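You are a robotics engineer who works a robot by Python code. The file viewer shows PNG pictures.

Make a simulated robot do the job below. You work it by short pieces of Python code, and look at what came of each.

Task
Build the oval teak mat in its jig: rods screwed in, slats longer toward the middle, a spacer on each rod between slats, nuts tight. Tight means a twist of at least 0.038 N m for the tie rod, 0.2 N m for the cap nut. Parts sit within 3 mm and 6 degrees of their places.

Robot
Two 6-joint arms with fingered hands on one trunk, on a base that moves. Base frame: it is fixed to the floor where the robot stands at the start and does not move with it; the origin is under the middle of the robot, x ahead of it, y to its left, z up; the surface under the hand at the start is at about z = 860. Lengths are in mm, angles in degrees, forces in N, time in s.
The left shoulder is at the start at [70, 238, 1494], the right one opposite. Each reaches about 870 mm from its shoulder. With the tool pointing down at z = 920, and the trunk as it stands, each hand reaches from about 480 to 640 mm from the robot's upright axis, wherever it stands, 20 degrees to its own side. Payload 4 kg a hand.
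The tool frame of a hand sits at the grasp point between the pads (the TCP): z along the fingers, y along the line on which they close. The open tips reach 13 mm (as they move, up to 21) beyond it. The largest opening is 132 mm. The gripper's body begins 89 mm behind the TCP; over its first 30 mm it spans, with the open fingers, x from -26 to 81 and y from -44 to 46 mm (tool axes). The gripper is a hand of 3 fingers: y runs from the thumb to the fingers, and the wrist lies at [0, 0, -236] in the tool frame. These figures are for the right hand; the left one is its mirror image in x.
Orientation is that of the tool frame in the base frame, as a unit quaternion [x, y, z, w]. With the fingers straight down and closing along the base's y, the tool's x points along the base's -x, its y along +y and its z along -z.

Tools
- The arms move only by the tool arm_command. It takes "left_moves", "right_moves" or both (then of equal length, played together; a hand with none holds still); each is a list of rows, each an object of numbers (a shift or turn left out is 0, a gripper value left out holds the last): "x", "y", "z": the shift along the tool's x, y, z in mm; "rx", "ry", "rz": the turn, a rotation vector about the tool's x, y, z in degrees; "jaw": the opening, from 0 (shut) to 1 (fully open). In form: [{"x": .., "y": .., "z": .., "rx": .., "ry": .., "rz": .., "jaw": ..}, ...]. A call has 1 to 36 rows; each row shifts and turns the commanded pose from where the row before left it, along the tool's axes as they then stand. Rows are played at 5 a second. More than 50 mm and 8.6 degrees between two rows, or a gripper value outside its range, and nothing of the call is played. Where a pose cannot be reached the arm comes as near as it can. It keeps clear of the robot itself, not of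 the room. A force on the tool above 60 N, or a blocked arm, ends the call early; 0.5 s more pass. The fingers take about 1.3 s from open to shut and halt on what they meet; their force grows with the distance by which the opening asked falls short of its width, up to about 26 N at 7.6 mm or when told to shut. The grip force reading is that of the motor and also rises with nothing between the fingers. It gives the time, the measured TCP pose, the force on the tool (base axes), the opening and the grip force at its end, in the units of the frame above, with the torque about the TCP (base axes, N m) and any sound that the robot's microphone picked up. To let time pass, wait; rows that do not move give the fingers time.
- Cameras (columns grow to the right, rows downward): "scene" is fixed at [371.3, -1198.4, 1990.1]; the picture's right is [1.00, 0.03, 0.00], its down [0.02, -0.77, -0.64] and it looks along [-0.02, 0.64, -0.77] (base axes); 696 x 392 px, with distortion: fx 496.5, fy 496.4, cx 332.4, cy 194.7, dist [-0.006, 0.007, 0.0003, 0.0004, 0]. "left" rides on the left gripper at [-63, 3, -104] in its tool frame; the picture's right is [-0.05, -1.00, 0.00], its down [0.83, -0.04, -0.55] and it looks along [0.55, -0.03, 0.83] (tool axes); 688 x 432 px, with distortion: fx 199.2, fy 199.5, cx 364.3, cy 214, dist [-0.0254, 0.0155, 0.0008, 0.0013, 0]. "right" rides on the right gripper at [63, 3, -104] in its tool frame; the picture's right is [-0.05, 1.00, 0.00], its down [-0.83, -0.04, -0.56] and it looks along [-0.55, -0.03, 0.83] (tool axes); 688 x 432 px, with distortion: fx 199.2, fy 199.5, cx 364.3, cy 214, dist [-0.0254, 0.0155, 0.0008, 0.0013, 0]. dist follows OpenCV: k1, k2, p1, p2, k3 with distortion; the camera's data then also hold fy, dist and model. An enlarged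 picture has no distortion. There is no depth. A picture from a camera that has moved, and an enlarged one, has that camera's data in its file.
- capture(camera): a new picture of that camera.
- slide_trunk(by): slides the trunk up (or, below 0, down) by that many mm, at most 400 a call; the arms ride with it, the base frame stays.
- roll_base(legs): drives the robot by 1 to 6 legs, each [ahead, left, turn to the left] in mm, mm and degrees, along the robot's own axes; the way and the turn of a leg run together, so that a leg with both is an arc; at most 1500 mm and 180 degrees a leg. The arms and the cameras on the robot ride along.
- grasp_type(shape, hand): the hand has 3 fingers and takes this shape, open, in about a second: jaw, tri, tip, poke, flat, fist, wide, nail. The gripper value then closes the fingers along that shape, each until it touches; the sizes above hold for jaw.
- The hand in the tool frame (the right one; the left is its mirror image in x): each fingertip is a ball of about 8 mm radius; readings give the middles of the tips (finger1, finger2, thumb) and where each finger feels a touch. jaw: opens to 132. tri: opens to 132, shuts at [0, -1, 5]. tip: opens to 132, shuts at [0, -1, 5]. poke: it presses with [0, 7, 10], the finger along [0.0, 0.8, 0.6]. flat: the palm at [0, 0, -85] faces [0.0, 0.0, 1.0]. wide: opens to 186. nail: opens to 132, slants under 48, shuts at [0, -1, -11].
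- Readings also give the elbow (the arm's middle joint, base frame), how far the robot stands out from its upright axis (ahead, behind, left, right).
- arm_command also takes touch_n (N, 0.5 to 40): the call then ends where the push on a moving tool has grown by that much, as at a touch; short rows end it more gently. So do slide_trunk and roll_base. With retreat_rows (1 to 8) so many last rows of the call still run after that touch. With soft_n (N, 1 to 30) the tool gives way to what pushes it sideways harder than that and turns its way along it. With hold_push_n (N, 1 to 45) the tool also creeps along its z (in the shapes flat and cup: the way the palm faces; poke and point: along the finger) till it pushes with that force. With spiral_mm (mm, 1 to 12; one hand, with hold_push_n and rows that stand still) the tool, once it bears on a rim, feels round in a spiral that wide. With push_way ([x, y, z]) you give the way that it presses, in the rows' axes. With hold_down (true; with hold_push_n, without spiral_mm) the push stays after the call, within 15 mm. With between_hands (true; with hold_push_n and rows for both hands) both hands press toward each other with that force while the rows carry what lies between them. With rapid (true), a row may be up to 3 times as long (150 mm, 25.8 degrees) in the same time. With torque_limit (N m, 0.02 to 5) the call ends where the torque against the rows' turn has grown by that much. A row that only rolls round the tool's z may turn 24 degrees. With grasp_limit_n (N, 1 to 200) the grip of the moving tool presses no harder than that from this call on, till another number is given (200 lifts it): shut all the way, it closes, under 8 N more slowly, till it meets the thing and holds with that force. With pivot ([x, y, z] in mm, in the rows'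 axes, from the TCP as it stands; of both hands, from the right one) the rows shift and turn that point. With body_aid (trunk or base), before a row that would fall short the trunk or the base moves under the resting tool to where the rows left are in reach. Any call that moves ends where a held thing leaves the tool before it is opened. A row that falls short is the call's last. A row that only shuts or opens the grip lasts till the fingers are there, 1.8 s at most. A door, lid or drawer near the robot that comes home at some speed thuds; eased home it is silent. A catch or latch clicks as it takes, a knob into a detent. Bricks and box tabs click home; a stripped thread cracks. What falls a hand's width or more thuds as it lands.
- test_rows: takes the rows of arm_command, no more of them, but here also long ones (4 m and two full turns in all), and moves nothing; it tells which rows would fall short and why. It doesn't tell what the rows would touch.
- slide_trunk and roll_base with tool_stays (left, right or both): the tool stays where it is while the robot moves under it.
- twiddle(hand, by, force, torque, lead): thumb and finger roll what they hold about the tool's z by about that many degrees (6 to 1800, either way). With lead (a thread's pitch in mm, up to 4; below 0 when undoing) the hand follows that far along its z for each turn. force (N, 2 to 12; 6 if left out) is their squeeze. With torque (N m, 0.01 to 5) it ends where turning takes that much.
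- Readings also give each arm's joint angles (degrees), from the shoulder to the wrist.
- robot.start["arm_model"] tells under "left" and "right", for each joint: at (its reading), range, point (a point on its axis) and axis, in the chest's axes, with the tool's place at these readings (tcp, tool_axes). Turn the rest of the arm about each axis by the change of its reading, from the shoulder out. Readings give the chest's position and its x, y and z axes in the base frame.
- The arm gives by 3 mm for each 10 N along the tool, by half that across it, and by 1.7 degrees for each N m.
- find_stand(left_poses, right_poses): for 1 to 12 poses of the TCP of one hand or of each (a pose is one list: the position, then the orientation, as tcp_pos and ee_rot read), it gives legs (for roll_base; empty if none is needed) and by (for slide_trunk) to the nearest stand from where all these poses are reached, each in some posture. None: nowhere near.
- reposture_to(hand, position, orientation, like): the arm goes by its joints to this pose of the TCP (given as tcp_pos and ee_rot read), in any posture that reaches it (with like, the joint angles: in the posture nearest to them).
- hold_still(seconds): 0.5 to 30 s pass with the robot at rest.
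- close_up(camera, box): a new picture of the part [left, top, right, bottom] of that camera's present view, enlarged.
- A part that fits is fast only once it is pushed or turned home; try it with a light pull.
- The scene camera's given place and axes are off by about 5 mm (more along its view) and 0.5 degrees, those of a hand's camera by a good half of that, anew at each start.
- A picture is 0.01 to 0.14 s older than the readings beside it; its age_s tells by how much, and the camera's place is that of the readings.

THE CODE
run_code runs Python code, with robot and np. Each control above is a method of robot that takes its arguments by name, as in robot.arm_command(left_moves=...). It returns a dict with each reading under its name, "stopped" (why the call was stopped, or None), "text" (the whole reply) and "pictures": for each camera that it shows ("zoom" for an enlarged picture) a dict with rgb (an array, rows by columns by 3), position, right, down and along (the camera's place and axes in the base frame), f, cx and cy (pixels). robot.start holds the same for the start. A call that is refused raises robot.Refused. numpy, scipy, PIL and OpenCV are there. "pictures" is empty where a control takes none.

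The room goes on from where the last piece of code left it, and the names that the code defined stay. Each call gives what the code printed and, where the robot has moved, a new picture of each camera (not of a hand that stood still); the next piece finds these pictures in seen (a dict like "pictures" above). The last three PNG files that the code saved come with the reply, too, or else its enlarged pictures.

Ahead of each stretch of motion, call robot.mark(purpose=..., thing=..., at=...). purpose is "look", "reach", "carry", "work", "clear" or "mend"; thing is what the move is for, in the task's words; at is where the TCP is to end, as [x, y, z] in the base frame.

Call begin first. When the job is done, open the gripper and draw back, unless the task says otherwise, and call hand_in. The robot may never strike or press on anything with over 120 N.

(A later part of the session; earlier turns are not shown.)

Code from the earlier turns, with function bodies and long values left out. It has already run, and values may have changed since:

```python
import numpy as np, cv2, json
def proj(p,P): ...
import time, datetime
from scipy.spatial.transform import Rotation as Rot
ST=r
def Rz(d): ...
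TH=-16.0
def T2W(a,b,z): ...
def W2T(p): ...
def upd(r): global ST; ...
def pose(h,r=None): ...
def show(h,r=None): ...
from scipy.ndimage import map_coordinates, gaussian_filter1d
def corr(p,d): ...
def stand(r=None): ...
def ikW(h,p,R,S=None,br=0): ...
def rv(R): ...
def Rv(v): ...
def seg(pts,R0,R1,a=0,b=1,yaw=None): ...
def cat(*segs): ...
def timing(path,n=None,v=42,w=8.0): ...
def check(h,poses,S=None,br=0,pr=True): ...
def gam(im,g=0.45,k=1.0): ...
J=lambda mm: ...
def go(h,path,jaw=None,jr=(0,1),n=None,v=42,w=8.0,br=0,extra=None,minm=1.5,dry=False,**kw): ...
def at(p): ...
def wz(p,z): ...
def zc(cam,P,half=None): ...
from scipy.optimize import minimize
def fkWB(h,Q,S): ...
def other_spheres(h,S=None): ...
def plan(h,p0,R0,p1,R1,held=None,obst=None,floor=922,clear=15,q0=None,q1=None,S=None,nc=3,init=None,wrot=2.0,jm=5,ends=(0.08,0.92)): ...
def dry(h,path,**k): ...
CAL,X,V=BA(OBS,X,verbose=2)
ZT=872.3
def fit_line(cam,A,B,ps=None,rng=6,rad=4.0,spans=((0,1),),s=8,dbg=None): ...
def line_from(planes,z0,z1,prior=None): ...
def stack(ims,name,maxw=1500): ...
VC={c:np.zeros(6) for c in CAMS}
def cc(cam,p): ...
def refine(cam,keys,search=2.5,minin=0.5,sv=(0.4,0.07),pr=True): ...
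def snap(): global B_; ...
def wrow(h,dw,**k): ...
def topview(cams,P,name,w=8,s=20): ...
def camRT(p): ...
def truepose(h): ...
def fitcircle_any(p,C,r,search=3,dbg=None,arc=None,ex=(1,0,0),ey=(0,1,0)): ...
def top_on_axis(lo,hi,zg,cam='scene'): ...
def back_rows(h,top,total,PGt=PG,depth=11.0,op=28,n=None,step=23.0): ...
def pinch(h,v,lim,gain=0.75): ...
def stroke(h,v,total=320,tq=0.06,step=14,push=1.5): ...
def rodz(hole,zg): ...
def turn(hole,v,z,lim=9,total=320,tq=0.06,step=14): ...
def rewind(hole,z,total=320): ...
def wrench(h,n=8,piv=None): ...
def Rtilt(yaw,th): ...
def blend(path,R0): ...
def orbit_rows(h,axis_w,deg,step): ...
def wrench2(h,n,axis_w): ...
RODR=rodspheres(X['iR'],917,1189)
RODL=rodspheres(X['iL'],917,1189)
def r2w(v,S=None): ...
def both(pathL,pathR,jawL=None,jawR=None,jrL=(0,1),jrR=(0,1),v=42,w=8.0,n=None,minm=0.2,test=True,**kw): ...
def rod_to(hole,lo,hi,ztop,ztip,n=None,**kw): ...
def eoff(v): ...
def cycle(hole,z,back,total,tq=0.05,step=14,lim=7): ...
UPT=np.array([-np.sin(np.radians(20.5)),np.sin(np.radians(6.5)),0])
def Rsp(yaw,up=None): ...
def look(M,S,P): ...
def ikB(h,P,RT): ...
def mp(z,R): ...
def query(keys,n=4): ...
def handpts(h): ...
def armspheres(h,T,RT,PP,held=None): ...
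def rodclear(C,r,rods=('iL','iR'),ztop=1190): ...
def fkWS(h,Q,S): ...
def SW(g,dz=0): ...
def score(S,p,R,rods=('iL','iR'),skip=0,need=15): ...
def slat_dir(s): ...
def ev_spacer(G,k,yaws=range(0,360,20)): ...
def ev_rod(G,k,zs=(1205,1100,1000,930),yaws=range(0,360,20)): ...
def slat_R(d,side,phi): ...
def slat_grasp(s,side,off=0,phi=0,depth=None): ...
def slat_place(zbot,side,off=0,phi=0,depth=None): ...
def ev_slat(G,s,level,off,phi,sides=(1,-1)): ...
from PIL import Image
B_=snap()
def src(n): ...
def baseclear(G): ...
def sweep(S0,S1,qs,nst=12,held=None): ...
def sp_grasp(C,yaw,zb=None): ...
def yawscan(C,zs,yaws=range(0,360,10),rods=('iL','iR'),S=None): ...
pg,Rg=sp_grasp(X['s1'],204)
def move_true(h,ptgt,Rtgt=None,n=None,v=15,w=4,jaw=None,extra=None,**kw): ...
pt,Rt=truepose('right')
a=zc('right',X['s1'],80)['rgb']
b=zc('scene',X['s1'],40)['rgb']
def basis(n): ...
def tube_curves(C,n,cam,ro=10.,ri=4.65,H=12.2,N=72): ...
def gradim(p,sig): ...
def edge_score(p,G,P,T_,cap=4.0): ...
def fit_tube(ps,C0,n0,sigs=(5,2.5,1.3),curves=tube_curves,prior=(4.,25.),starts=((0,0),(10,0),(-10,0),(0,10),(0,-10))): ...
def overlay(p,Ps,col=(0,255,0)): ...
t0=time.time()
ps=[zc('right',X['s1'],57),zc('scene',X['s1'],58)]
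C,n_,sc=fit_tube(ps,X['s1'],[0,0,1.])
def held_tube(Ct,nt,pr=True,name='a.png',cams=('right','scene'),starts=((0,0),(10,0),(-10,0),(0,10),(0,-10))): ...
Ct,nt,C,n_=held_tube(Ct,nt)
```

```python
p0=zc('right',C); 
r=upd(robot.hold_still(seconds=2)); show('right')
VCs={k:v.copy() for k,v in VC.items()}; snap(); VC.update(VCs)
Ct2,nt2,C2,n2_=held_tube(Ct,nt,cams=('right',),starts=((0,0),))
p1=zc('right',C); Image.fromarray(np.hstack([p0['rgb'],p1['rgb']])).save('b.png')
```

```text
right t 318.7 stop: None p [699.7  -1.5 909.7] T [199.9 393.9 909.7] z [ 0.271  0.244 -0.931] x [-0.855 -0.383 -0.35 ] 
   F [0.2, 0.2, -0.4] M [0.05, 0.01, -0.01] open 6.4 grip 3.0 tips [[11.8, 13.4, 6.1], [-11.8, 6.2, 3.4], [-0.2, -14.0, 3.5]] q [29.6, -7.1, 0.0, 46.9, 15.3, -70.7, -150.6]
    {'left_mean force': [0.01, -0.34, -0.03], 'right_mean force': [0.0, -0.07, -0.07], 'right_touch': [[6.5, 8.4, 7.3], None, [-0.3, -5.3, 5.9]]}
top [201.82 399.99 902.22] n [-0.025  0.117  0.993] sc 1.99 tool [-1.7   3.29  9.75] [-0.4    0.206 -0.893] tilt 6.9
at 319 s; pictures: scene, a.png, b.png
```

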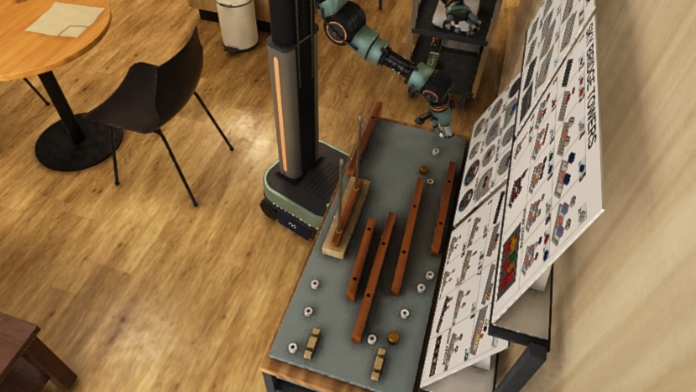

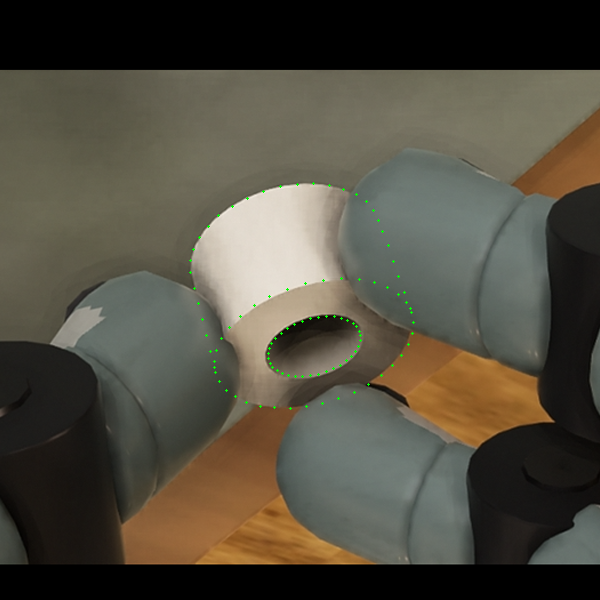

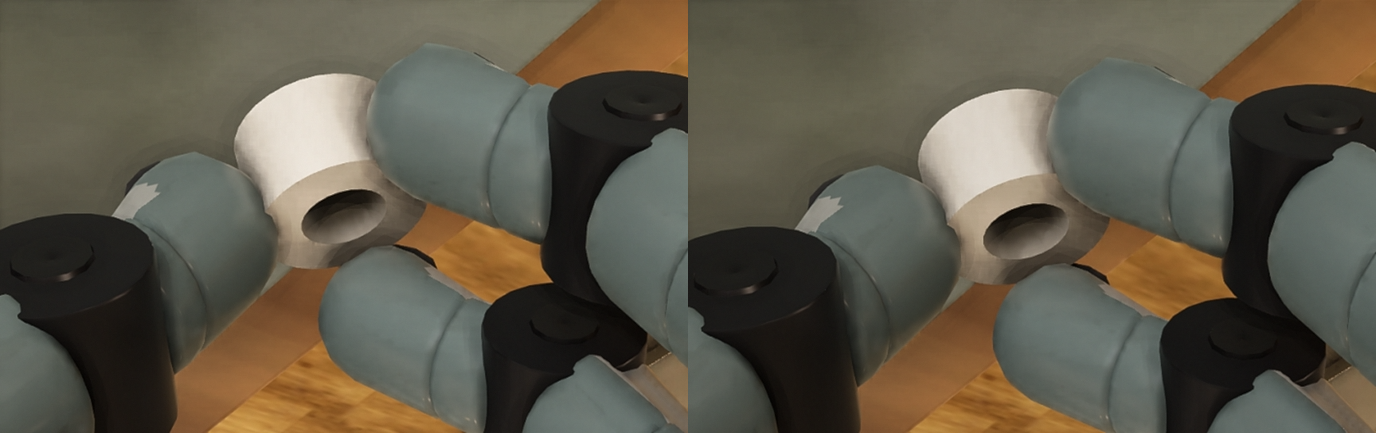

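```python
MOUNT={}
for h in('right','left'):
    p,R=pose(h); c0,R0_=camRT(B_[h]); MOUNT[h]=(R.T@(c0-p),R.T@R0_); print(h,MOUNT[h][0].round(2),MOUNT[h][1].round(4).tolist())
def picpose(h):
    c0,R0_=camRT(B_[h]); R=Rot.from_matrix(R0_@np.linalg.inv(MOUNT[h][1])).as_matrix(); return c0-R@MOUNT[h][0],R
def truepose(h):
    p,R=picpose(h); c0,R0_=camRT(corr(B_[h],CAL[h])); c1_,R1_=camRT(cc(h,B_[h])); D=R1_@np.linalg.inv(R0_)
    return D@(p-c0)+c1_,Rot.from_matrix(D@R).as_matrix()
robot.mark(purpose='mend',thing='spacer',at=at(pose('right')[0]-[0,0,16.5]))
rows=[wrow('right',[0,0,-d]) for d in (7,6.5,3)]+[{}, {'jaw':J(22)}]
r=upd(robot.arm_command(right_moves=rows)); show('right')
snap(); refine('scene',['Dl','Dr','s8','Bl','Al','s2'],pr=False); refine('right',['s2'],search=3)
print(picpose('right')[0],pose('right')[0])
pt,Rt=truepose('right')
Ct,nt,C,n_=held_tube(Rt.T@(T2W(200.5,398,884.5)-pt),Rt.T@[0,0,1.],starts=((0,0),))
```

```text
right [  62.8     4.26 -104.31] [[-0.0517, -0.8298, -0.5556], [0.9987, -0.0438, -0.0276], [-0.0015, -0.5563, 0.8311]]
left [ -63.96    3.57 -104.19] [[-0.0521, 0.8299, 0.5554], [-0.9986, -0.0444, -0.0274], [0.0019, -0.5561, 0.8311]]
right t 320.7 stop: None p [699.6  -0.8 893.1] T [199.6 394.5 893.1] z [ 0.271  0.244 -0.931] x [-0.855 -0.383 -0.35 ] 
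   F [0.3, 0.8, -0.2] M [0.02, 0.01, -0.04] open 20.8 grip 0.2 tips [[11.5, 19.4, 4.3], [-12.8, 18.7, 5.2], [0.1, -19.7, 5.0]] q [31.6, -6.8, 0.0, 40.5, 16.1, -66.5, -151.9]
    {'left_mean force': [-0.23, 0.21, 0.23], 'right_mean force': [-0.35, 0.11, 0.08], "right joints allow a turn about the tool's z of": [320.0, -20.0]}
right [('s2', [-0.8, -0.9])] -> [ 0.39  0.81  0.51 -0.04  0.03 -0.01] res 0.4
[699.19397535  -2.90219747 893.07146597] [699.6  -0.8 893.1]
top [201.05 397.97 881.78] n [-0.002  0.006  1.   ] sc 2.40 tool [ 0.7   1.7  12.56] [-0.351  0.11  -0.93 ] tilt 0.4
at 321 s; pictures: scene, right, a.png
```

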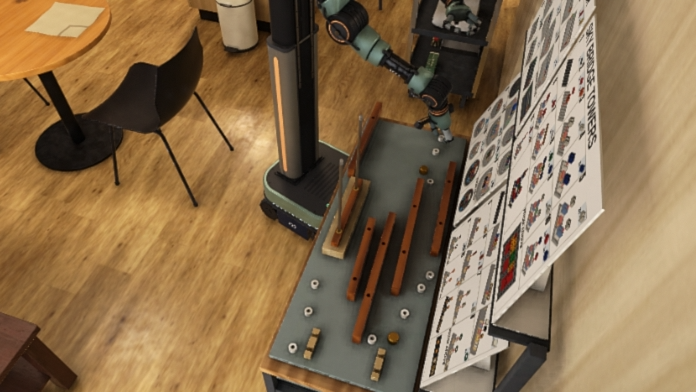

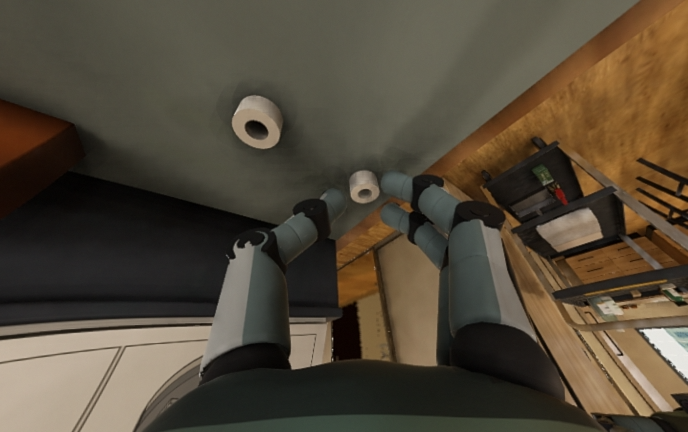

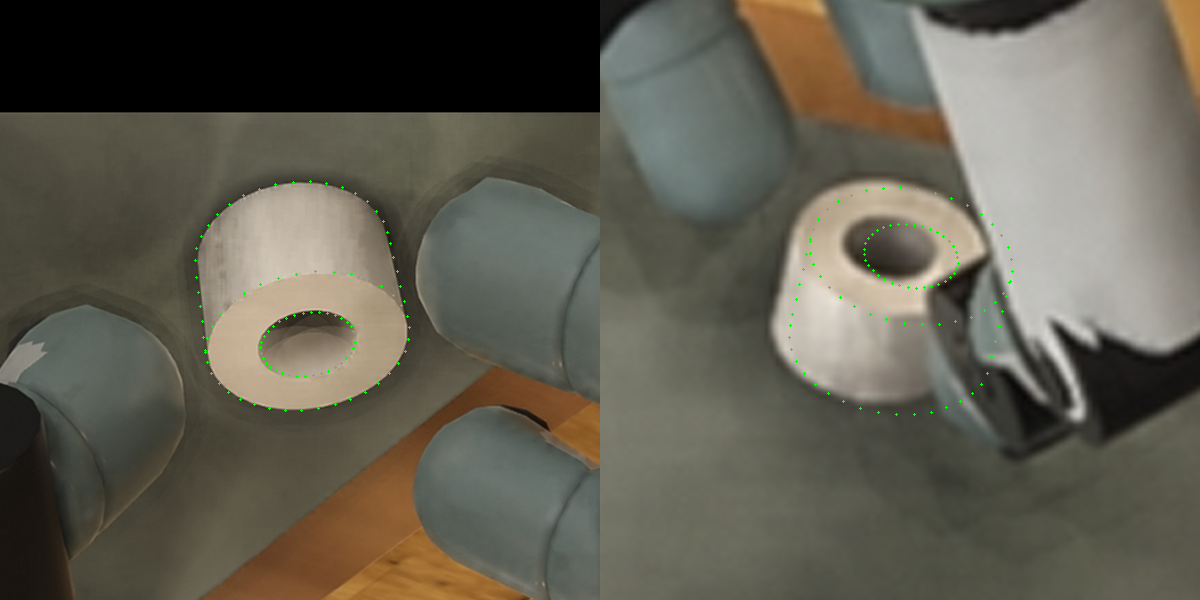

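```python
MOUNT['right']=(np.array([63.,3,-104]),MOUNT['right'][1]); MOUNT['left']=(np.array([-63.,3,-104]),MOUNT['left'][1])
def fit_free(p,C0,z0=(0,0,10,4.75,12.2),sigs=(3,1.3)):
    z=np.array(z0,float)
    for s in sigs:
        G=gradim(p,s); f=lambda z:-edge_score(p,G,*tube_curves(C0+[z[0],z[1],0],np.array([0,0,1.]),p['position'],z[2],z[3],z[4])).mean()
        z=minimize(f,z,method='Nelder-Mead',options=dict(xatol=.005,fatol=1e-5,maxfev=800,initial_simplex=z+np.vstack([np.zeros(5),0.1*s*np.eye(5)]))).x
    return z,-f(z)
ims=[]
for cam,k,C0 in [('right','s2',X['s2']),('right','s1',T2W(199.5,397,884.5)),('scene','s2',X['s2']),('scene','s1',T2W(199.5,397,884.5)),('scene','s8',X['s8']),('scene','s9',X['s9']),('scene','s10',X['s10']),('scene','s6',X['s6'])]:
    p=zc(cam,C0); z,sc=fit_free(p,C0); print(cam,k,W2T(C0+[z[0],z[1],0]).round(2),z[2:].round(2),round(sc,2))
    if cam=='right': ims.append(overlay(p,tube_curves(C0+[z[0],z[1],0],np.array([0,0,1.]),p['position'],*z[2:])[0]))
Image.fromarray(np.hstack(ims)).save('a.png')
```

```text
right s2 [192.26 327.15 884.47] [ 9.48  4.74 12.62] 2.9
right s1 [198.97 395.76 884.5 ] [ 9.49  4.74 11.98] 2.88
scene s2 [192.16 326.88 884.47] [ 9.49  4.43 11.77] 3.37
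scene s1 [198.8  395.39 884.5 ] [ 9.58  4.33 11.42] 3.13
scene s8 [ -14.03 -246.56  884.47] [ 9.5   4.49 11.36] 3.45
scene s9 [  -3.59 -324.08  884.51] [ 9.54  4.5  11.19] 3.51
scene s10 [  -7.24 -422.08  884.46] [ 9.54  4.52 10.83] 3.49
scene s6 [ 221.42 -255.17  884.5 ] [ 9.57  4.51 11.16] 3.48
at 321 s; pictures: a.png
```

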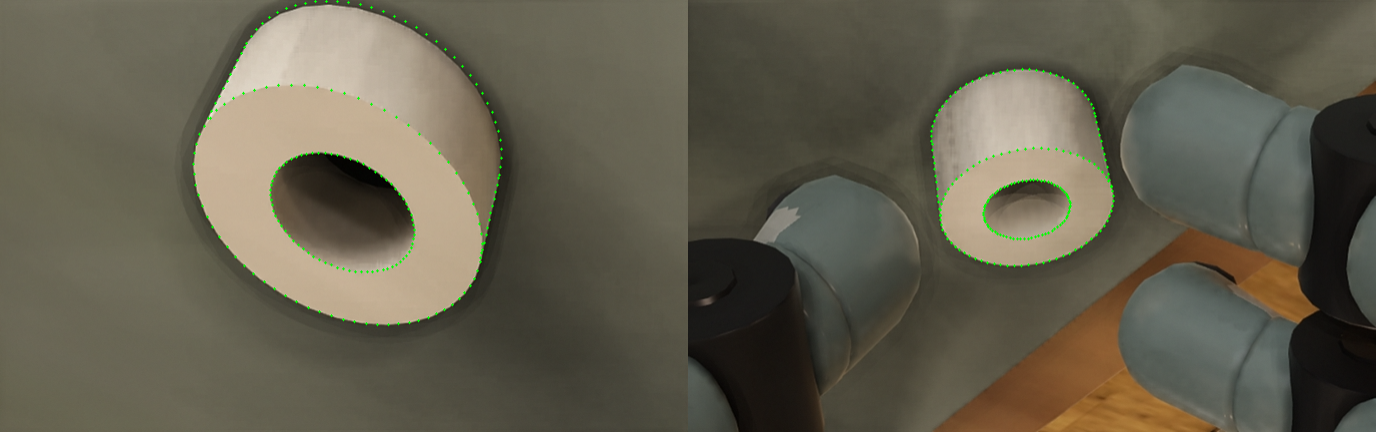

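```python
tube_curves.__defaults__=(9.49,4.74,12.0,72)
UPT2=np.array([-0.38,0.14,-0.914]); UPT2/=np.linalg.norm(UPT2); PA=np.array([6.,0,4.6])
def sp_grasp(C,yaw,zb=None,up=None):
    R=Rsp(yaw,UPT2 if up is None else up); return wz(C,(ZT if zb is None else zb)+10.5)-R@PA,R
X['s1']=T2W(198.9,395.6,884.5)
snap(); refine('right',['s1','s2'],search=3)
pg,Rg=sp_grasp(X['s1'],204); pt,Rt=truepose('right'); print(W2T(pt),W2T(pg),Rt.T@(pg-pt),rv(Rt.T@Rg),ikW('right',pg,Rg))
move_true('right',pg,Rg,n=3,extra=[{},{}])
snap(); refine('right',['s1','s2'],search=3)
pt,Rt=truepose('right'); print(W2T(pt),W2T(pg),(Rz(-TH)@rv(Rt@Rg.T)).round(2))
print('tips z',[round((pt+Rt@np.array(t))[2]-ZT,1) for t in ST['right_fingertips']], 'spacer in tool',Rt.T@(wz(X['s1'],ZT+10.5)-pt))
a=zc('right',X['s1'],80)['rgb']; b=zc('scene',X['s1'],40)['rgb']
Image.fromarray(np.hstack([cv2.resize(i,(688,432)) for i in(a,b)])).save('a.png')
```

```text
right [('s1', [-0.8, -1.1]), ('s2', [-0.8, -0.9])] -> [ 0.31  0.74  0.65 -0.03  0.03 -0.01] res 0.5
[199.58606439 394.21167534 893.87379919] [202.27494304 397.52273349 889.28635918] [-2.32426773  0.15640601  5.81473103] [-2.27908997 -1.90285805 -0.21356166] (array([  36.14479774,   -6.00768719,   30.51694823,   20.82512894,  -62.81926522, -155.41167035]), np.float64(6.258474115122759))
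right 3 rows; min margin 6.3 at 2 [  36.   -6.   31.   21.  -63. -155.] max joint step 3.8 end [  36.   -6.   31.   21.  -63. -155.]
right t 321.8 stop: None p [702.2  -0.3 890.3] T [202.  395.7 890.3] z [ 0.279  0.291 -0.915] x [-0.846 -0.377 -0.377] 
   F [-1.2, -0.4, 2.9] M [-0.04, 0.02, -0.05] open 22.5 grip 0.1 tips [[11.5, 19.4, 4.3], [-12.4, 18.9, 5.2], [0.1, -18.8, 3.5]] q [35.1, -6.0, 0.0, 33.1, 20.3, -64.2, -154.9]
    {'left_mean force': [0.12, 0.01, 0.25], 'right_mean force': [-0.71, -0.97, 2.83], 'right_touch': [None, None, [5.8, -20.3, 13.9]], "right joints allow a turn about the tool's z of": [320.0, -10.0]}
right [('s1', [0.5, -0.5]), ('s2', [0.4, -0.8])] -> [ 0.66 -0.13  0.54  0.01  0.03  0.01] res 0.4
[202.28246624 396.28828582 890.11144623] [202.27494304 397.52273349 889.28635918] [-0.26  0.17  0.06]
tips z [np.float64(12.2), np.float64(20.3), np.float64(12.0)] spacer in tool [5.55315404 0.78851513 5.8234685 ]
at 322 s; pictures: scene, right, a.png
```

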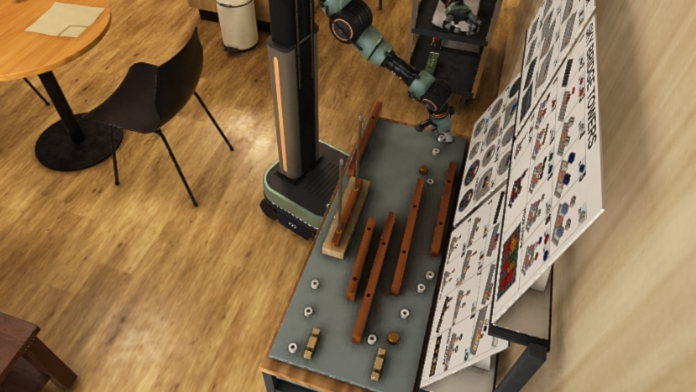

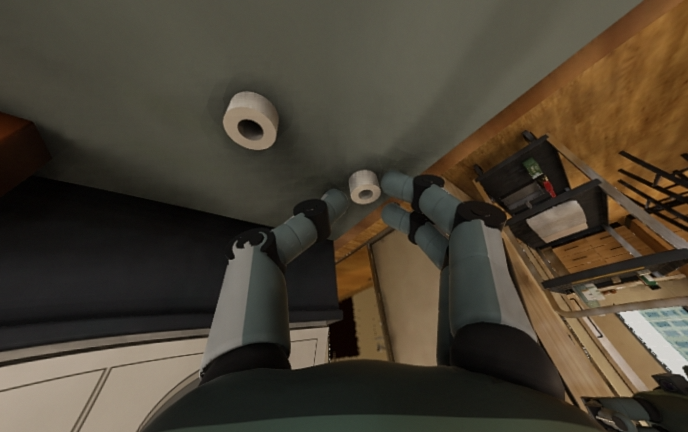

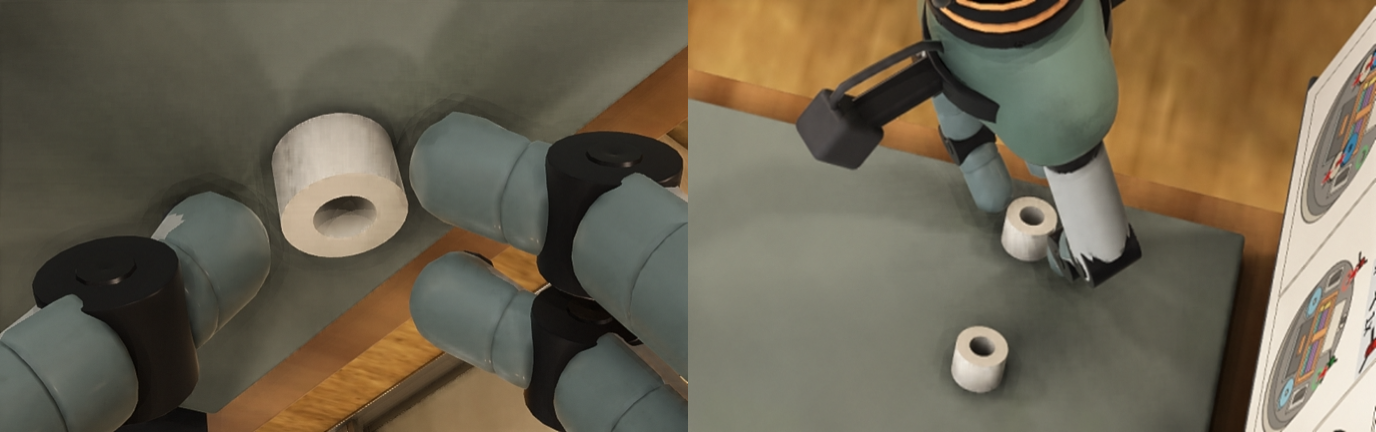

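```python
r=upd(robot.arm_command(right_moves=[{'jaw':J(8)},{},{}],grasp_limit_n=4)); show('right')
snap(); refine('right',['s2'],search=3,pr=False); pt,Rt=truepose('right')
print('tips z',[round((pt+Rt@np.array(t))[2]-ZT,1) for t in ST['right_fingertips']])
Ct,nt,C,n_=held_tube(Rt.T@(X['s1']-pt),Rt.T@[0,0,1.],cams=('right',),starts=((0,0),))
```

```text
right t 323.3 stop: None p [704.4  -0.1 888.1] T [204.  396.5 888.1] z [ 0.277  0.289 -0.916] x [-0.846 -0.38  -0.375] 
   F [-1.1, -1.8, 2.3] M [-0.07, 0.0, -0.01] open 12.5 grip 4.2 tips [[11.7, 13.3, 5.2], [-12.2, 10.7, 4.1], [0.2, -15.5, 3.7]] q [35.1, -6.0, 0.0, 33.1, 20.3, -64.2, -154.9]
    {'left_mean force': [0.0, -0.01, 0.18], 'right_mean force': [-0.01, -1.21, 2.48], 'right_touch': [[8.2, 10.3, 6.9], None, [3.0, -10.9, 7.6]], "right joints allow a turn about the tool's z of": [320.0, -10.0]}
tips z [np.float64(9.4), np.float64(19.1), np.float64(11.1)]
top [201.33 396.59 883.48] n [-0.017  0.017  1.   ] sc 2.50 tool [3.86 0.2  4.48] [-0.374  0.164 -0.913] tilt 1.4
at 323 s; pictures: scene, right, a.png
```

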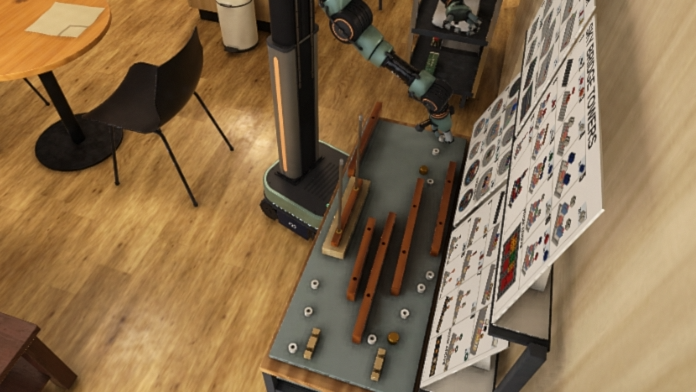

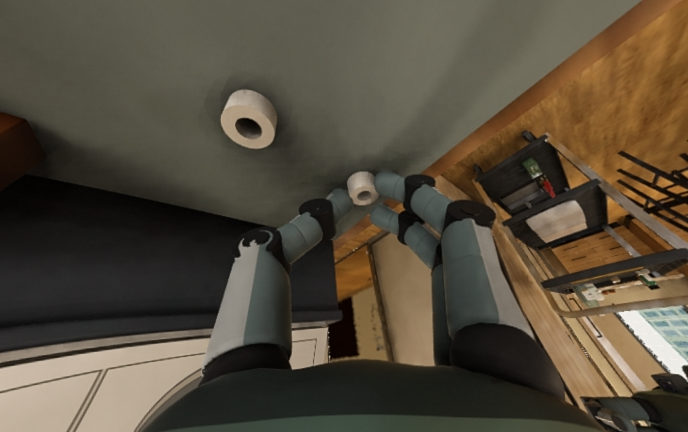

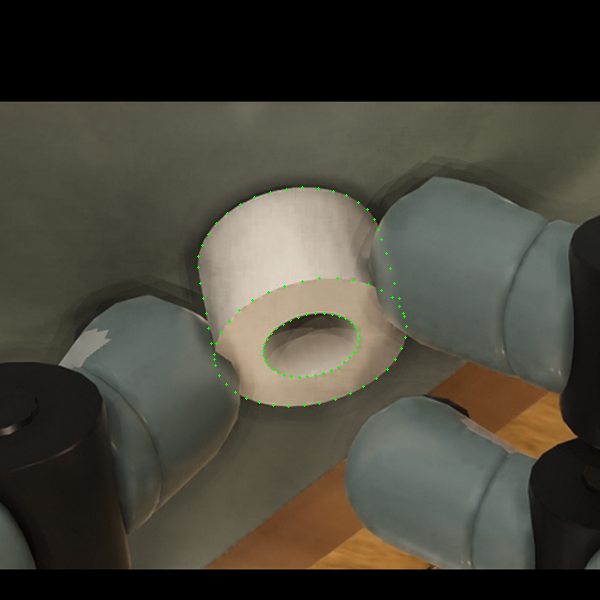

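```python
print('iL'); yawscan(X['iL'],[1203,1100,1000,917],rods=('iR',),yaws=range(70,210,10))
print('iR'); yawscan(X['iR'],[1203,1100,1000,917],rods=('iL',),yaws=range(40,150,10))
# rod tops from the scene and left cameras
def rodline(k,cams=('scene','left'),z0=1000,z1=1165,dbg=None):
    pls=[]
    for c in cams:
        o=fit_line(c,wz(X[k],z0),wz(X[k],z1),rng=4,dbg=dbg); pls.append(o)
    return pls
print(src('fit_line')[1500:]); print(src('top_on_axis')); print(src('topview')); print(src('line_pics'))
```

```text
iL
70 m 0.6 rod 136 back 242 [  4.  21.  81.   2. -71. -15.]
80 m 7.1 rod 139 back 246 [  2.  24.  83.   7. -68. -25.]
90 m 13.3 rod 138 back 248 [ -0.  26.  84.  13. -64. -35.]
100 m 9.4 rod 131 back 249 [ -1.  28.  84.  19. -61. -46.]
110 m 5.2 rod 125 back 251 [ -2.  31.  83.  26. -59. -58.]
120 m 0.4 rod 117 back 254 [ -2.  33.  81.  34. -57. -71.]
160 m 2.2 rod 89 back 272 [   5.   36.   68.   57.  -63. -126.]
170 m 5.6 rod 87 back 276 [   9.   36.   63.   59.  -67. -139.]
180 m 8.4 rod 80 back 271 [  13.   35.   58.   60.  -71. -151.]
190 m 8.8 rod 65 back 265 [  18.   34.   52.   58.  -76. -163.]
iR
40 m 0.9 rod -11 back 236 [ 42.  26.  20.  -3. -55.  -1.]
50 m 7.3 rod 1 back 237 [ 34.  28.  33.   3. -57. -11.]
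60 m 10.4 rod 13 back 239 [ 29.  30.  39.   8. -56. -21.]
70 m 12.2 rod 20 back 242 [ 26.  31.  42.  14. -54. -33.]
80 m 13.0 rod 32 back 246 [ 24.  33.  44.  21. -52. -45.]
90 m 11.8 rod 46 back 248 [ 22.  34.  44.  28. -50. -59.]
100 m 10.4 rod 62 back 249 [ 23.  36.  42.  36. -49. -74.]
110 m 9.5 rod 79 back 251 [ 24.  37.  38.  43. -49. -90.]
120 m 6.7 rod 95 back 254 [  28.   37.   31.   50.  -49. -107.]
=(255,255,0)
        dbg.append(im)
    print(cam,'offsets',z.round(2),'n',(Rz(-TH)@n).round(2)); return c,n2

code59: def top_on_axis(lo,hi,zg,cam='scene'):
    g=lo+(hi-lo)*(zg-lo[2])/(hi[2]-lo[2]); p=zc(cam,g); o=fitcircle_any(p,g,3.0,3); c=p['position']; d=o[0]-c; e=hi-lo
    t=np.linalg.lstsq(np.c_[d,-e],lo-c,rcond=None)[0]; return lo+e*t[1]

code48: def topview(cams,P,name,w=8,s=20):
    a,b,z=W2T(P); ims=[tview([zc(c,P)],z,a-w,a+w,b-w,b+w,s,0) for c in cams]
    for im in ims:
        cv2.circle(im,(int(w*s),int(w*s)),int(3*s),(0,255,0),1); cv2.drawMarker(im,(int(w*s),int(w*s)),(255,0,0),0,12)
    Image.fromarray(np.hstack(ims)).save(name)

code44: def line_pics(cam,A,B,half=None):
    out=[]; last=None; base=cc(cam,B_[cam]); half=half or (58 if cam=='scene' else 57); H,W=base['rgb'].shape[:2]
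    for t in np.linspace(0,1,60):
        P=A+(B-A)*t; uv,dz=proj(base,P)
        if dz<=0 or not(0<uv[0]<W and 0<uv[1]<H): continue
        if last is None or abs(uv[0]-last[0])>half*1.3 or abs(uv[1]-last[1])>half*H/W*1.3 or (t==1 and np.abs(uv-last).max()>half*0.3):
            out.append(zc(cam,P,half)); last=uv
    return out
at 323 s; pictures: none, as the robot has not moved
```

```python
ZROD=1189.6
def sp_pose(Ct,P,zb,yaw,up=None):
    R=Rsp(yaw,UPT2 if up is None else up); return wz(P,zb+12)-R@Ct,R
def rods_obst(skip=None,ztop=1189):
    return np.vstack([RODR,RODL])
def carry_path(p1,R1,lift=30,drop=0,held=None,floor=922,clear=22,**k):
    p0,R0=pose('right'); pa=p0+[0,0,lift]
    mid=plan('right',pa,R0,p1,R1,held=held,obst=np.vstack([RODR,RODL,other_spheres('left')]),floor=floor,clear=clear,**k)
    return cat(seg([p0,pa],R0,R0),mid) if lift else mid
def pathclear(path,held=None,n=None,S=None):
    S=stand() if S is None else S; ps=timing(path,n); q,m=check('right',ps,S); C_,r_=armspheres('right',*fkWB('right',q,S),held)
    d=rodclear(C_,r_).min(1); print('rod clear',d.round()); print('tcp',[W2T(p).round().astype(int).tolist() for p,R in ps[::2]]); return ps
p1,R1=sp_pose(Ct,X['iL'],ZROD+12,90)
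HSP=np.array([[8,-1,10,12.]])
path=carry_path(p1,R1,held=HSP); ps=pathclear(path,HSP); dry('right',path)
```

```text
plan len 529 rot 118 floor 35.4 back 42 obst 36.9 zmax 1225
right 19 rows; min margin 7.2 at 1 [  32.   -6.   47.   19.  -75. -149.] max joint step 10.4 end [   9.   55.  117.   42. -100.  -18.]
rod clear [230. 226. 211. 194. 175. 157. 146. 141. 141. 127. 114.  97.  85.  77.  66.  50.  30.   8.   1.]
tcp [[204, 396, 904], [195, 376, 970], [166, 340, 1030], [140, 302, 1073], [119, 266, 1114], [98, 232, 1157], [73, 200, 1194], [45, 160, 1219], [16, 101, 1224], [1, 65, 1219]]
every row is in reach
at 323 s; pictures: scene
```

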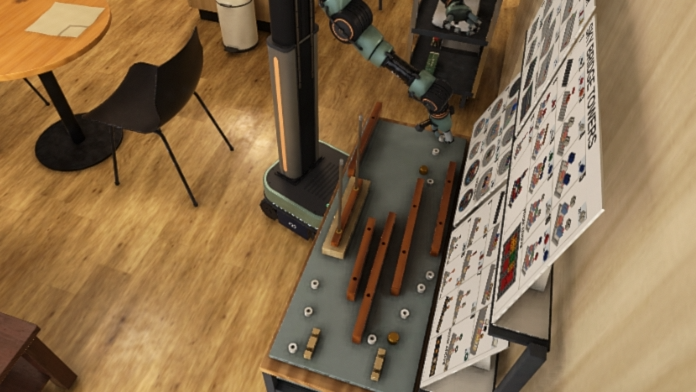

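```python
robot.mark(purpose='carry',thing='spacer',at=at(sp_pose(Ct,X['iL'],916.7,90)[0]))
go('right',path)
snap(); refine('scene',['Dl','Dr','s8','s9','Bl','Al','Cr','s4'],pr=False); refine('right',['iR','iL','s8','s9','Dr','Cr','Br','s6','s7','s4','Dl','Cl','Bl'])
Ct,nt,C,n_=held_tube(Ct,nt,starts=((0,0),))
topview(['right','scene'],wz(X['iL'],ZROD),'b.png')
```

```text
right 19 rows; min margin 7.2 at 1 [  32.   -6.   47.   19.  -75. -149.] max joint step 10.4 end [   9.   55.  117.   42. -100.  -18.]
right t 327.7 stop: None p [ 415.4 -263.7 1216.3] T [  -1.1   63.4 1216.3] z [ 0.152 -0.369 -0.917] x [ 0.001  0.928 -0.373] 
   F [0.8, 0.6, -1.0] M [-0.03, 0.02, 0.04] open 12.0 grip 2.4 tips [[12.2, 15.4, 6.3], [-12.2, 10.7, 4.1], [-0.1, -15.1, 3.4]] q [8.4, 57.3, 0.0, 117.2, 43.7, -98.4, -16.6]
    {'right_touch': [[6.2, 10.3, 5.7], None, [1.0, -7.7, 4.6]], "right joints allow a turn about the tool's z of": [180.0, -150.0]}
   err [-2.  -1.3 -2.8] [ 0.42  0.06 -0.02]
right [('iR', [-0.7, -0.9]), ('iL', [-0.2, -1.0]), ('s8', [-0.7, -0.6]), ('s9', [-0.6, -0.8]), ('Dr', [-0.7, -0.5]), ('Br', [-0.8, -0.5]), ('s4', [-0.6, -0.6]), ('Dl', [-0.5, -0.6]), ('Cl', [-0.6, -0.5]), ('Bl', [-0.6, -0.5])] -> [ 0.12 -0.33 -0.34 -0.    0.06  0.04] res 6.3
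top [   0.96   64.32 1210.25] n [0.037 0.026 0.999] sc 2.40 tool [3.71 0.64 4.82] [-0.359  0.184 -0.915] tilt 2.6
at 328 s; pictures: scene, right, a.png, b.png
```

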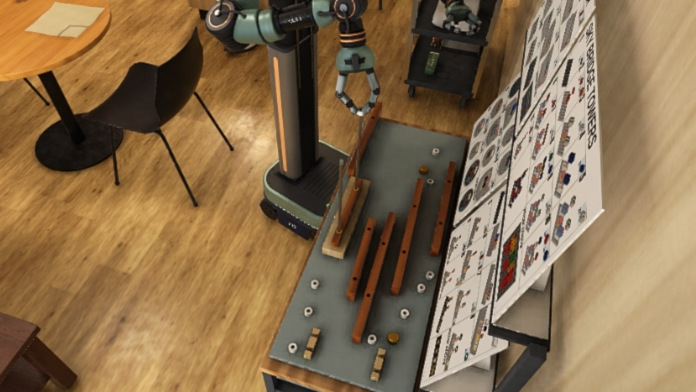

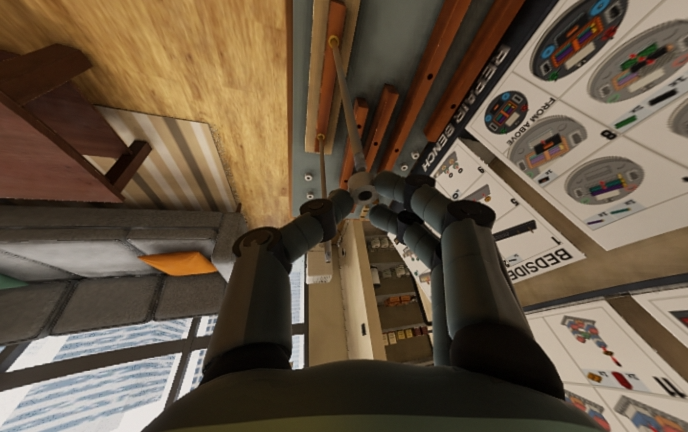

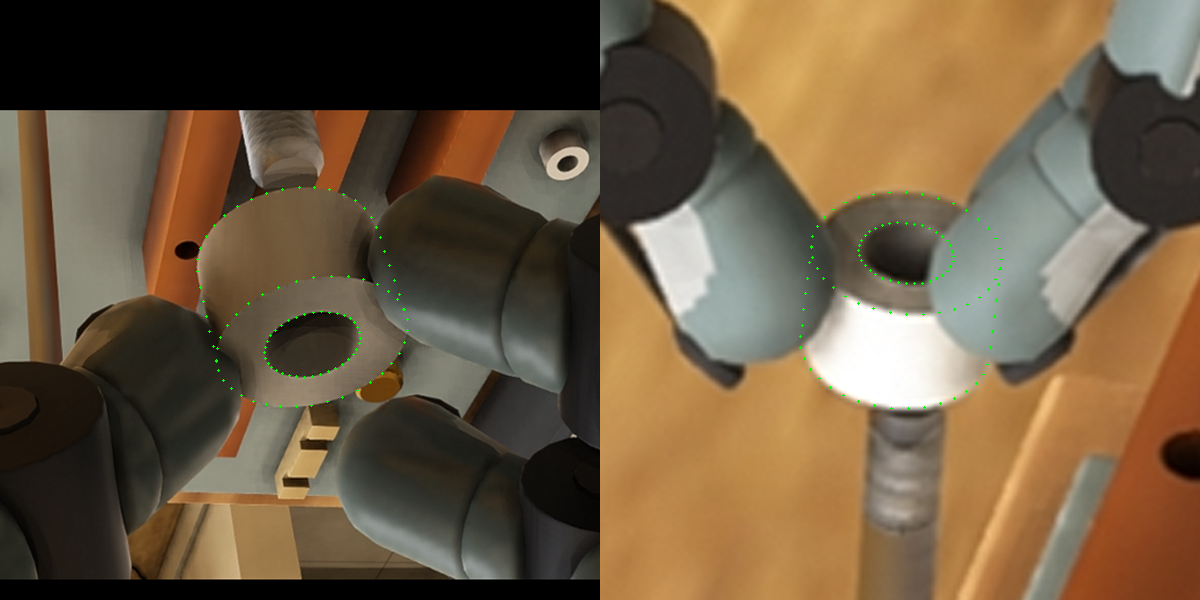

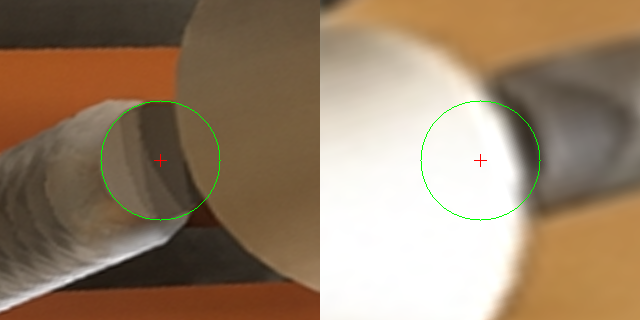

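```python
RT={}
dbg=[]
for k in('iL','iR'):
    pls=[fit_line(c,wz(X[k],1000),wz(X[k],1178 if k=='iL' else 1100 if c=='right' else 1178),rng=3,dbg=dbg) for c in('scene','right')]
    lo,hi=line_from(pls,916.7,ZROD); print(k,W2T(lo).round(2),W2T(hi).round(2)); RT[k]=hi
    pl=fit_line('left',wz(X[k],1000),wz(X[k],1178),rng=5,dbg=dbg)
Image.fromarray(stack(dbg)).save('a.png')
for c in('right','scene'):
    g=wz(X['iR'],ZROD); o=fitcircle_any(zc(c,g),g,3.0,3); print(c,W2T(o[0]).round(2),o[1:])
topview(['right','scene'],wz(X['iR'],ZROD),'b.png')
```

```text
scene offsets [0.31 0.32 4.  ] n [0.97 0.23 0.  ]
right offsets [-0.19 -0.02  4.01] n [-0.91 -0.42  0.  ]
iL [  1.56  66.75 916.7 ] [   1.86   65.5  1189.6 ]
left offsets [-0.71 -0.91  3.93] n [-0.98  0.2   0.  ]
scene offsets [-0.34 -0.19  3.98] n [0.96 0.27 0.  ]
right offsets [0.37 0.38 3.94] n [-0.99 -0.16  0.  ]
iR [  1.2  -93.57 916.7 ] [   0.86  -91.5  1189.6 ]
left offsets [-0.08 -0.3   3.95] n [-0.99  0.17  0.  ]
Traceback (most recent call last):
  File "code127", line 7, in <module>
    Image.fromarray(stack(dbg)).save('a.png')
                    ~~~~~^^^^^
TypeError: stack() missing 1 required positional argument: 'name'
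at 328 s; pictures: 2325_zoom.png, 2326_zoom.png, 2327_zoom.png
```

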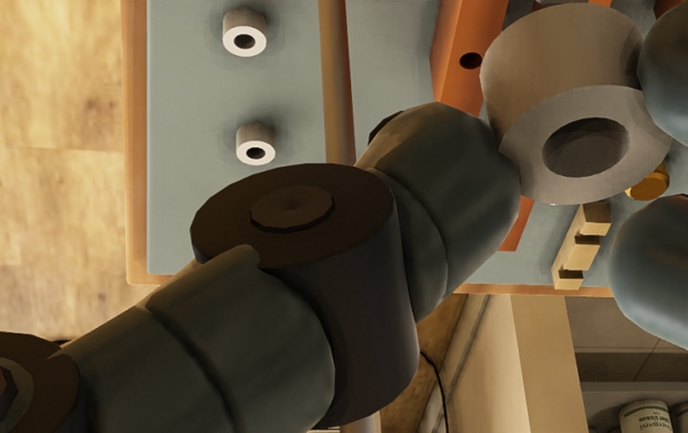

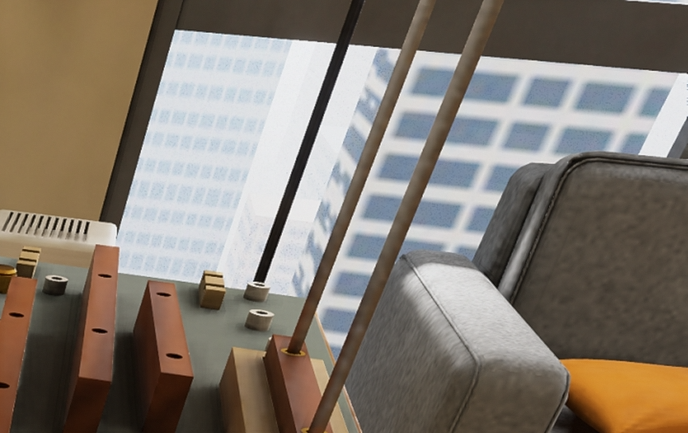

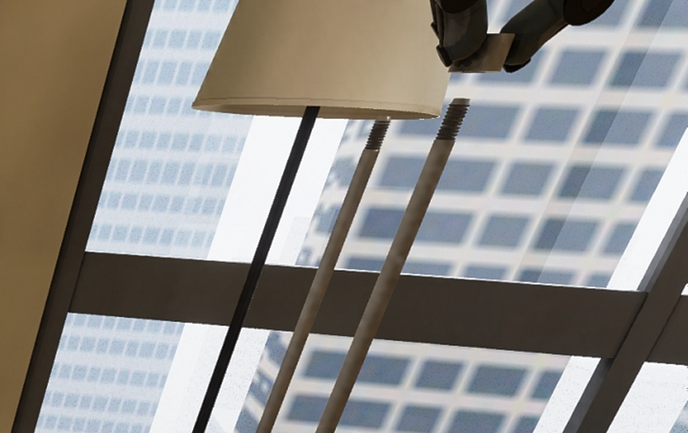

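```python
def crop(p,P,mm=24,px=480):
    uv,dz=proj(p,P); k=px/(mm*p['f']/dz); M=np.array([[k,0,px/2-k*uv[0]],[0,k,px/2-k*uv[1]]]); return cv2.warpAffine(p['rgb'],M,(px,px),flags=cv2.INTER_CUBIC),M
def circ(C,r,N=40): 
    th=np.linspace(0,2*np.pi,N,endpoint=False); return C+r*np.c_[np.cos(th),np.sin(th),0*th]
def dots(im,M,p,Ps,col=(0,255,0)):
    for u,v in proj(p,Ps)[0]@M[:,:2].T+M[:,2]: cv2.circle(im,(int(round(u)),int(round(v))),1,col,-1)
    return im
def rodtop_pic(cam,P,mm=24):
    p=zc(cam,P); im,M=crop(p,P,mm); im=gam(im,0.75).copy(); dots(im,M,p,circ(P,3)); dots(im,M,p,circ(P-[0,0,1],4),(255,0,0)); return im
PL_=T2W(1.7,65.5,ZROD); PR_=T2W(1.3,-93.2,ZROD)
Image.fromarray(np.vstack([np.hstack([rodtop_pic(c,PL_) for c in('right','scene','left')]),np.hstack([rodtop_pic(c,PR_) for c in('right','scene','left')])])).save('a.png')
```

```text
at 328 s; pictures: a.png
```

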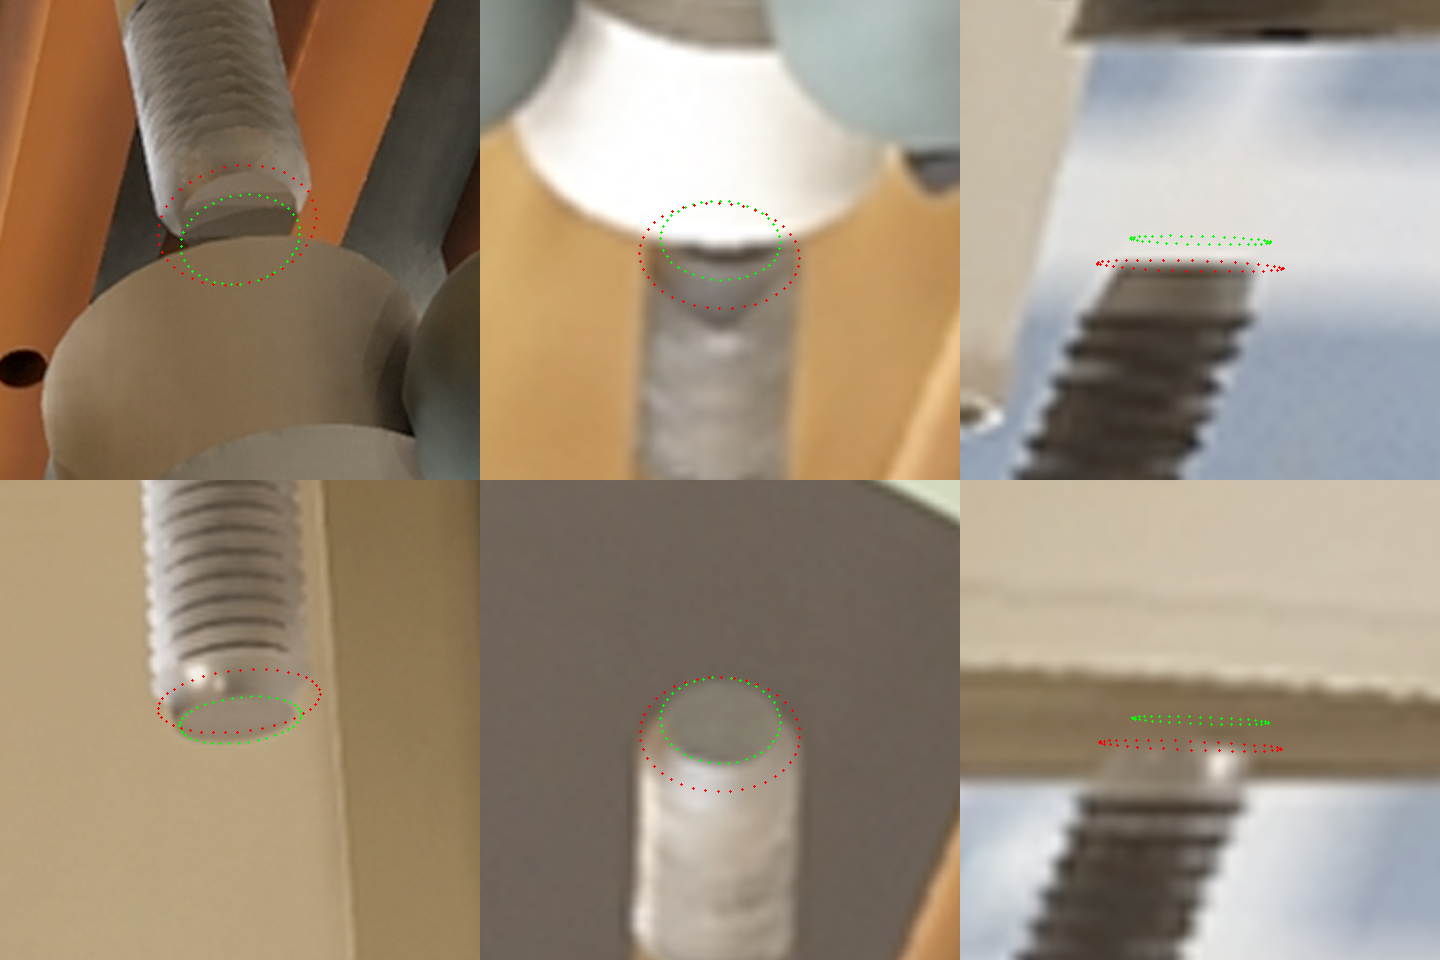

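```python
RT={'iL':T2W(1.55,66.9,ZROD),'iR':T2W(1.3,-93.2,ZROD)}
KS=['Dl','Dr','s8','s9','Bl','Al','Cr','s4']; KH=['s8','s9','s10','Dr','Cr','Br','s6','s7','s4','Dl','Cl','Bl']
def look_sp(k,name='a.png'):
    global Ct,nt
    snap(); refine('scene',KS,pr=False); refine('right',KH,pr=False)
    Ct,nt,C,n_=held_tube(Ct,nt,starts=((0,0),),name=name); Bc=C-12*n_; e=Rz(-TH)@(Bc-RT[k]); print('bottom - rod top',e.round(2)); return Bc
def shift(dw,n=None,v=10,extra=None,**kw):
    n=n or max(2,int(np.ceil(np.linalg.norm(dw)/v+0.7))); w=np.ones(n); w[0]=w[-1]=0.6; w/=w.sum()
    r=upd(robot.arm_command(right_moves=[wrow('right',np.asarray(dw)*a) for a in w]+(extra or []),**kw)); show('right'); return r
Bc=C-12*n_
shift(RT['iL']+[0,0,3]-Bc,extra=[{}])
Bc=look_sp('iL')
```

```text
right t 328.4 stop: None p [ 416.4 -260.7 1211.1] T [  -1.    66.6 1211.1] z [ 0.152 -0.372 -0.916] x [ 0.001  0.927 -0.376] 
   F [0.7, 0.4, -0.4] M [-0.03, -0.02, -0.04] open 12.0 grip 3.3 tips [[12.2, 15.4, 6.3], [-12.2, 10.7, 4.1], [-0.1, -15.1, 3.4]] q [8.0, 56.2, 0.0, 117.6, 42.6, -98.6, -16.7]
    {'right_touch': [[7.2, 9.8, 4.7], None, [0.8, -7.9, 4.8]], "right joints allow a turn about the tool's z of": [180.0, -150.0]}
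top [   1.21   68.36 1205.14] n [0.038 0.023 0.999] sc 2.44 tool [3.87 0.67 4.42] [-0.363  0.183 -0.914] tilt 2.5
bottom - rod top [-0.79  1.19  3.55]
at 328 s; pictures: scene, right, a.png
```

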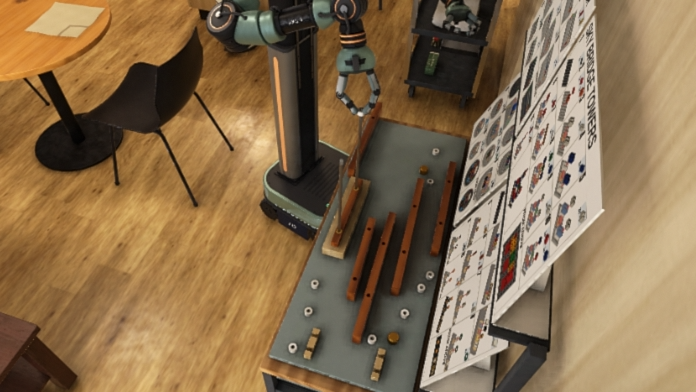

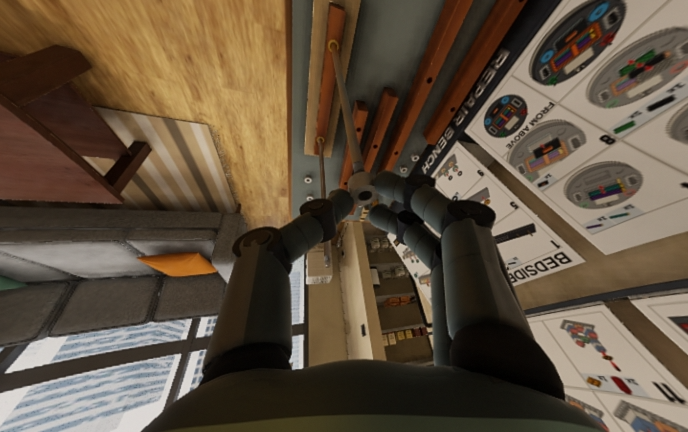

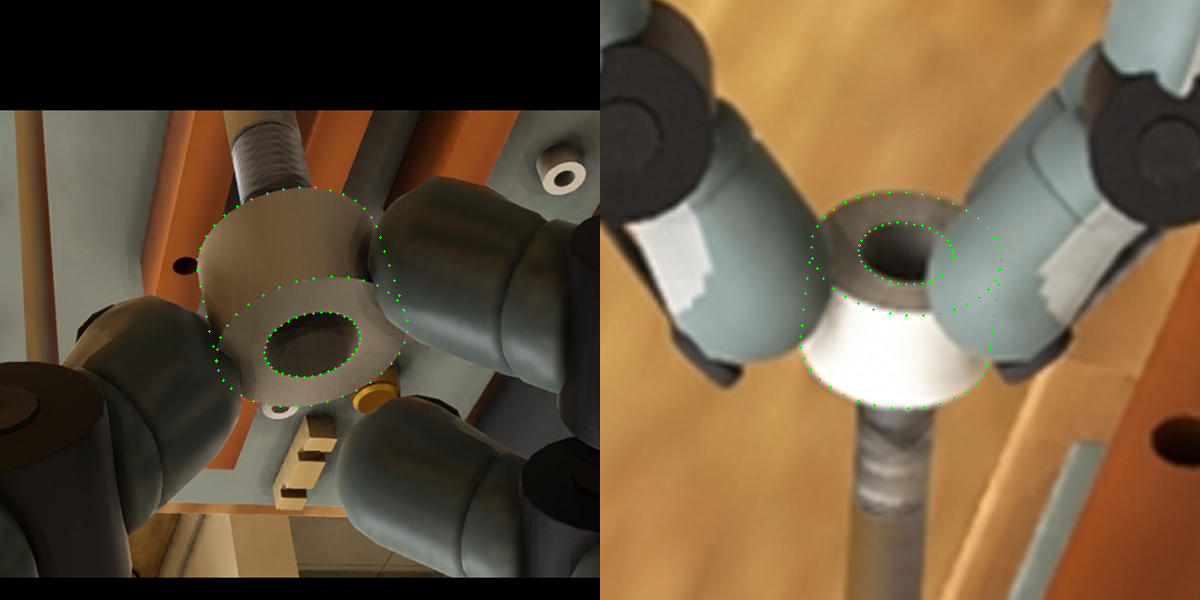

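```python
e=RT['iL']-Bc; rows=[wrow('right',[e[0]*0.8,e[1]*0.8,-1.5])]+[wrow('right',[0,0,-d]) for d in(2,3,4,5)]
r=upd(robot.arm_command(right_moves=rows,touch_n=2.5)); show('right')
Bc=look_sp('iL')
```

```text
right t 329.8 stop: None p [ 417.2 -261.5 1196.4] T [  -0.    66.1 1196.4] z [ 0.152 -0.372 -0.916] x [ 0.001  0.927 -0.376] 
   F [0.7, -0.3, 0.0] M [-0.02, -0.03, 0.02] open 12.0 grip 3.5 tips [[12.2, 15.4, 6.3], [-12.2, 10.7, 4.1], [-0.1, -15.1, 3.4]] q [6.3, 55.1, 0.0, 116.9, 40.8, -96.8, -17.3]
    {'right_touch': [[7.0, 10.2, 6.3], None, [1.9, -8.4, 5.4]], "right joints allow a turn about the tool's z of": [190.0, -150.0]}
top [   0.92   67.54 1190.38] n [0.036 0.024 0.999] sc 2.46 tool [3.89 0.67 4.36] [-0.36   0.182 -0.915] tilt 2.5
bottom - rod top [ -1.06   0.34 -11.21]
at 330 s; pictures: scene, right, a.png
```

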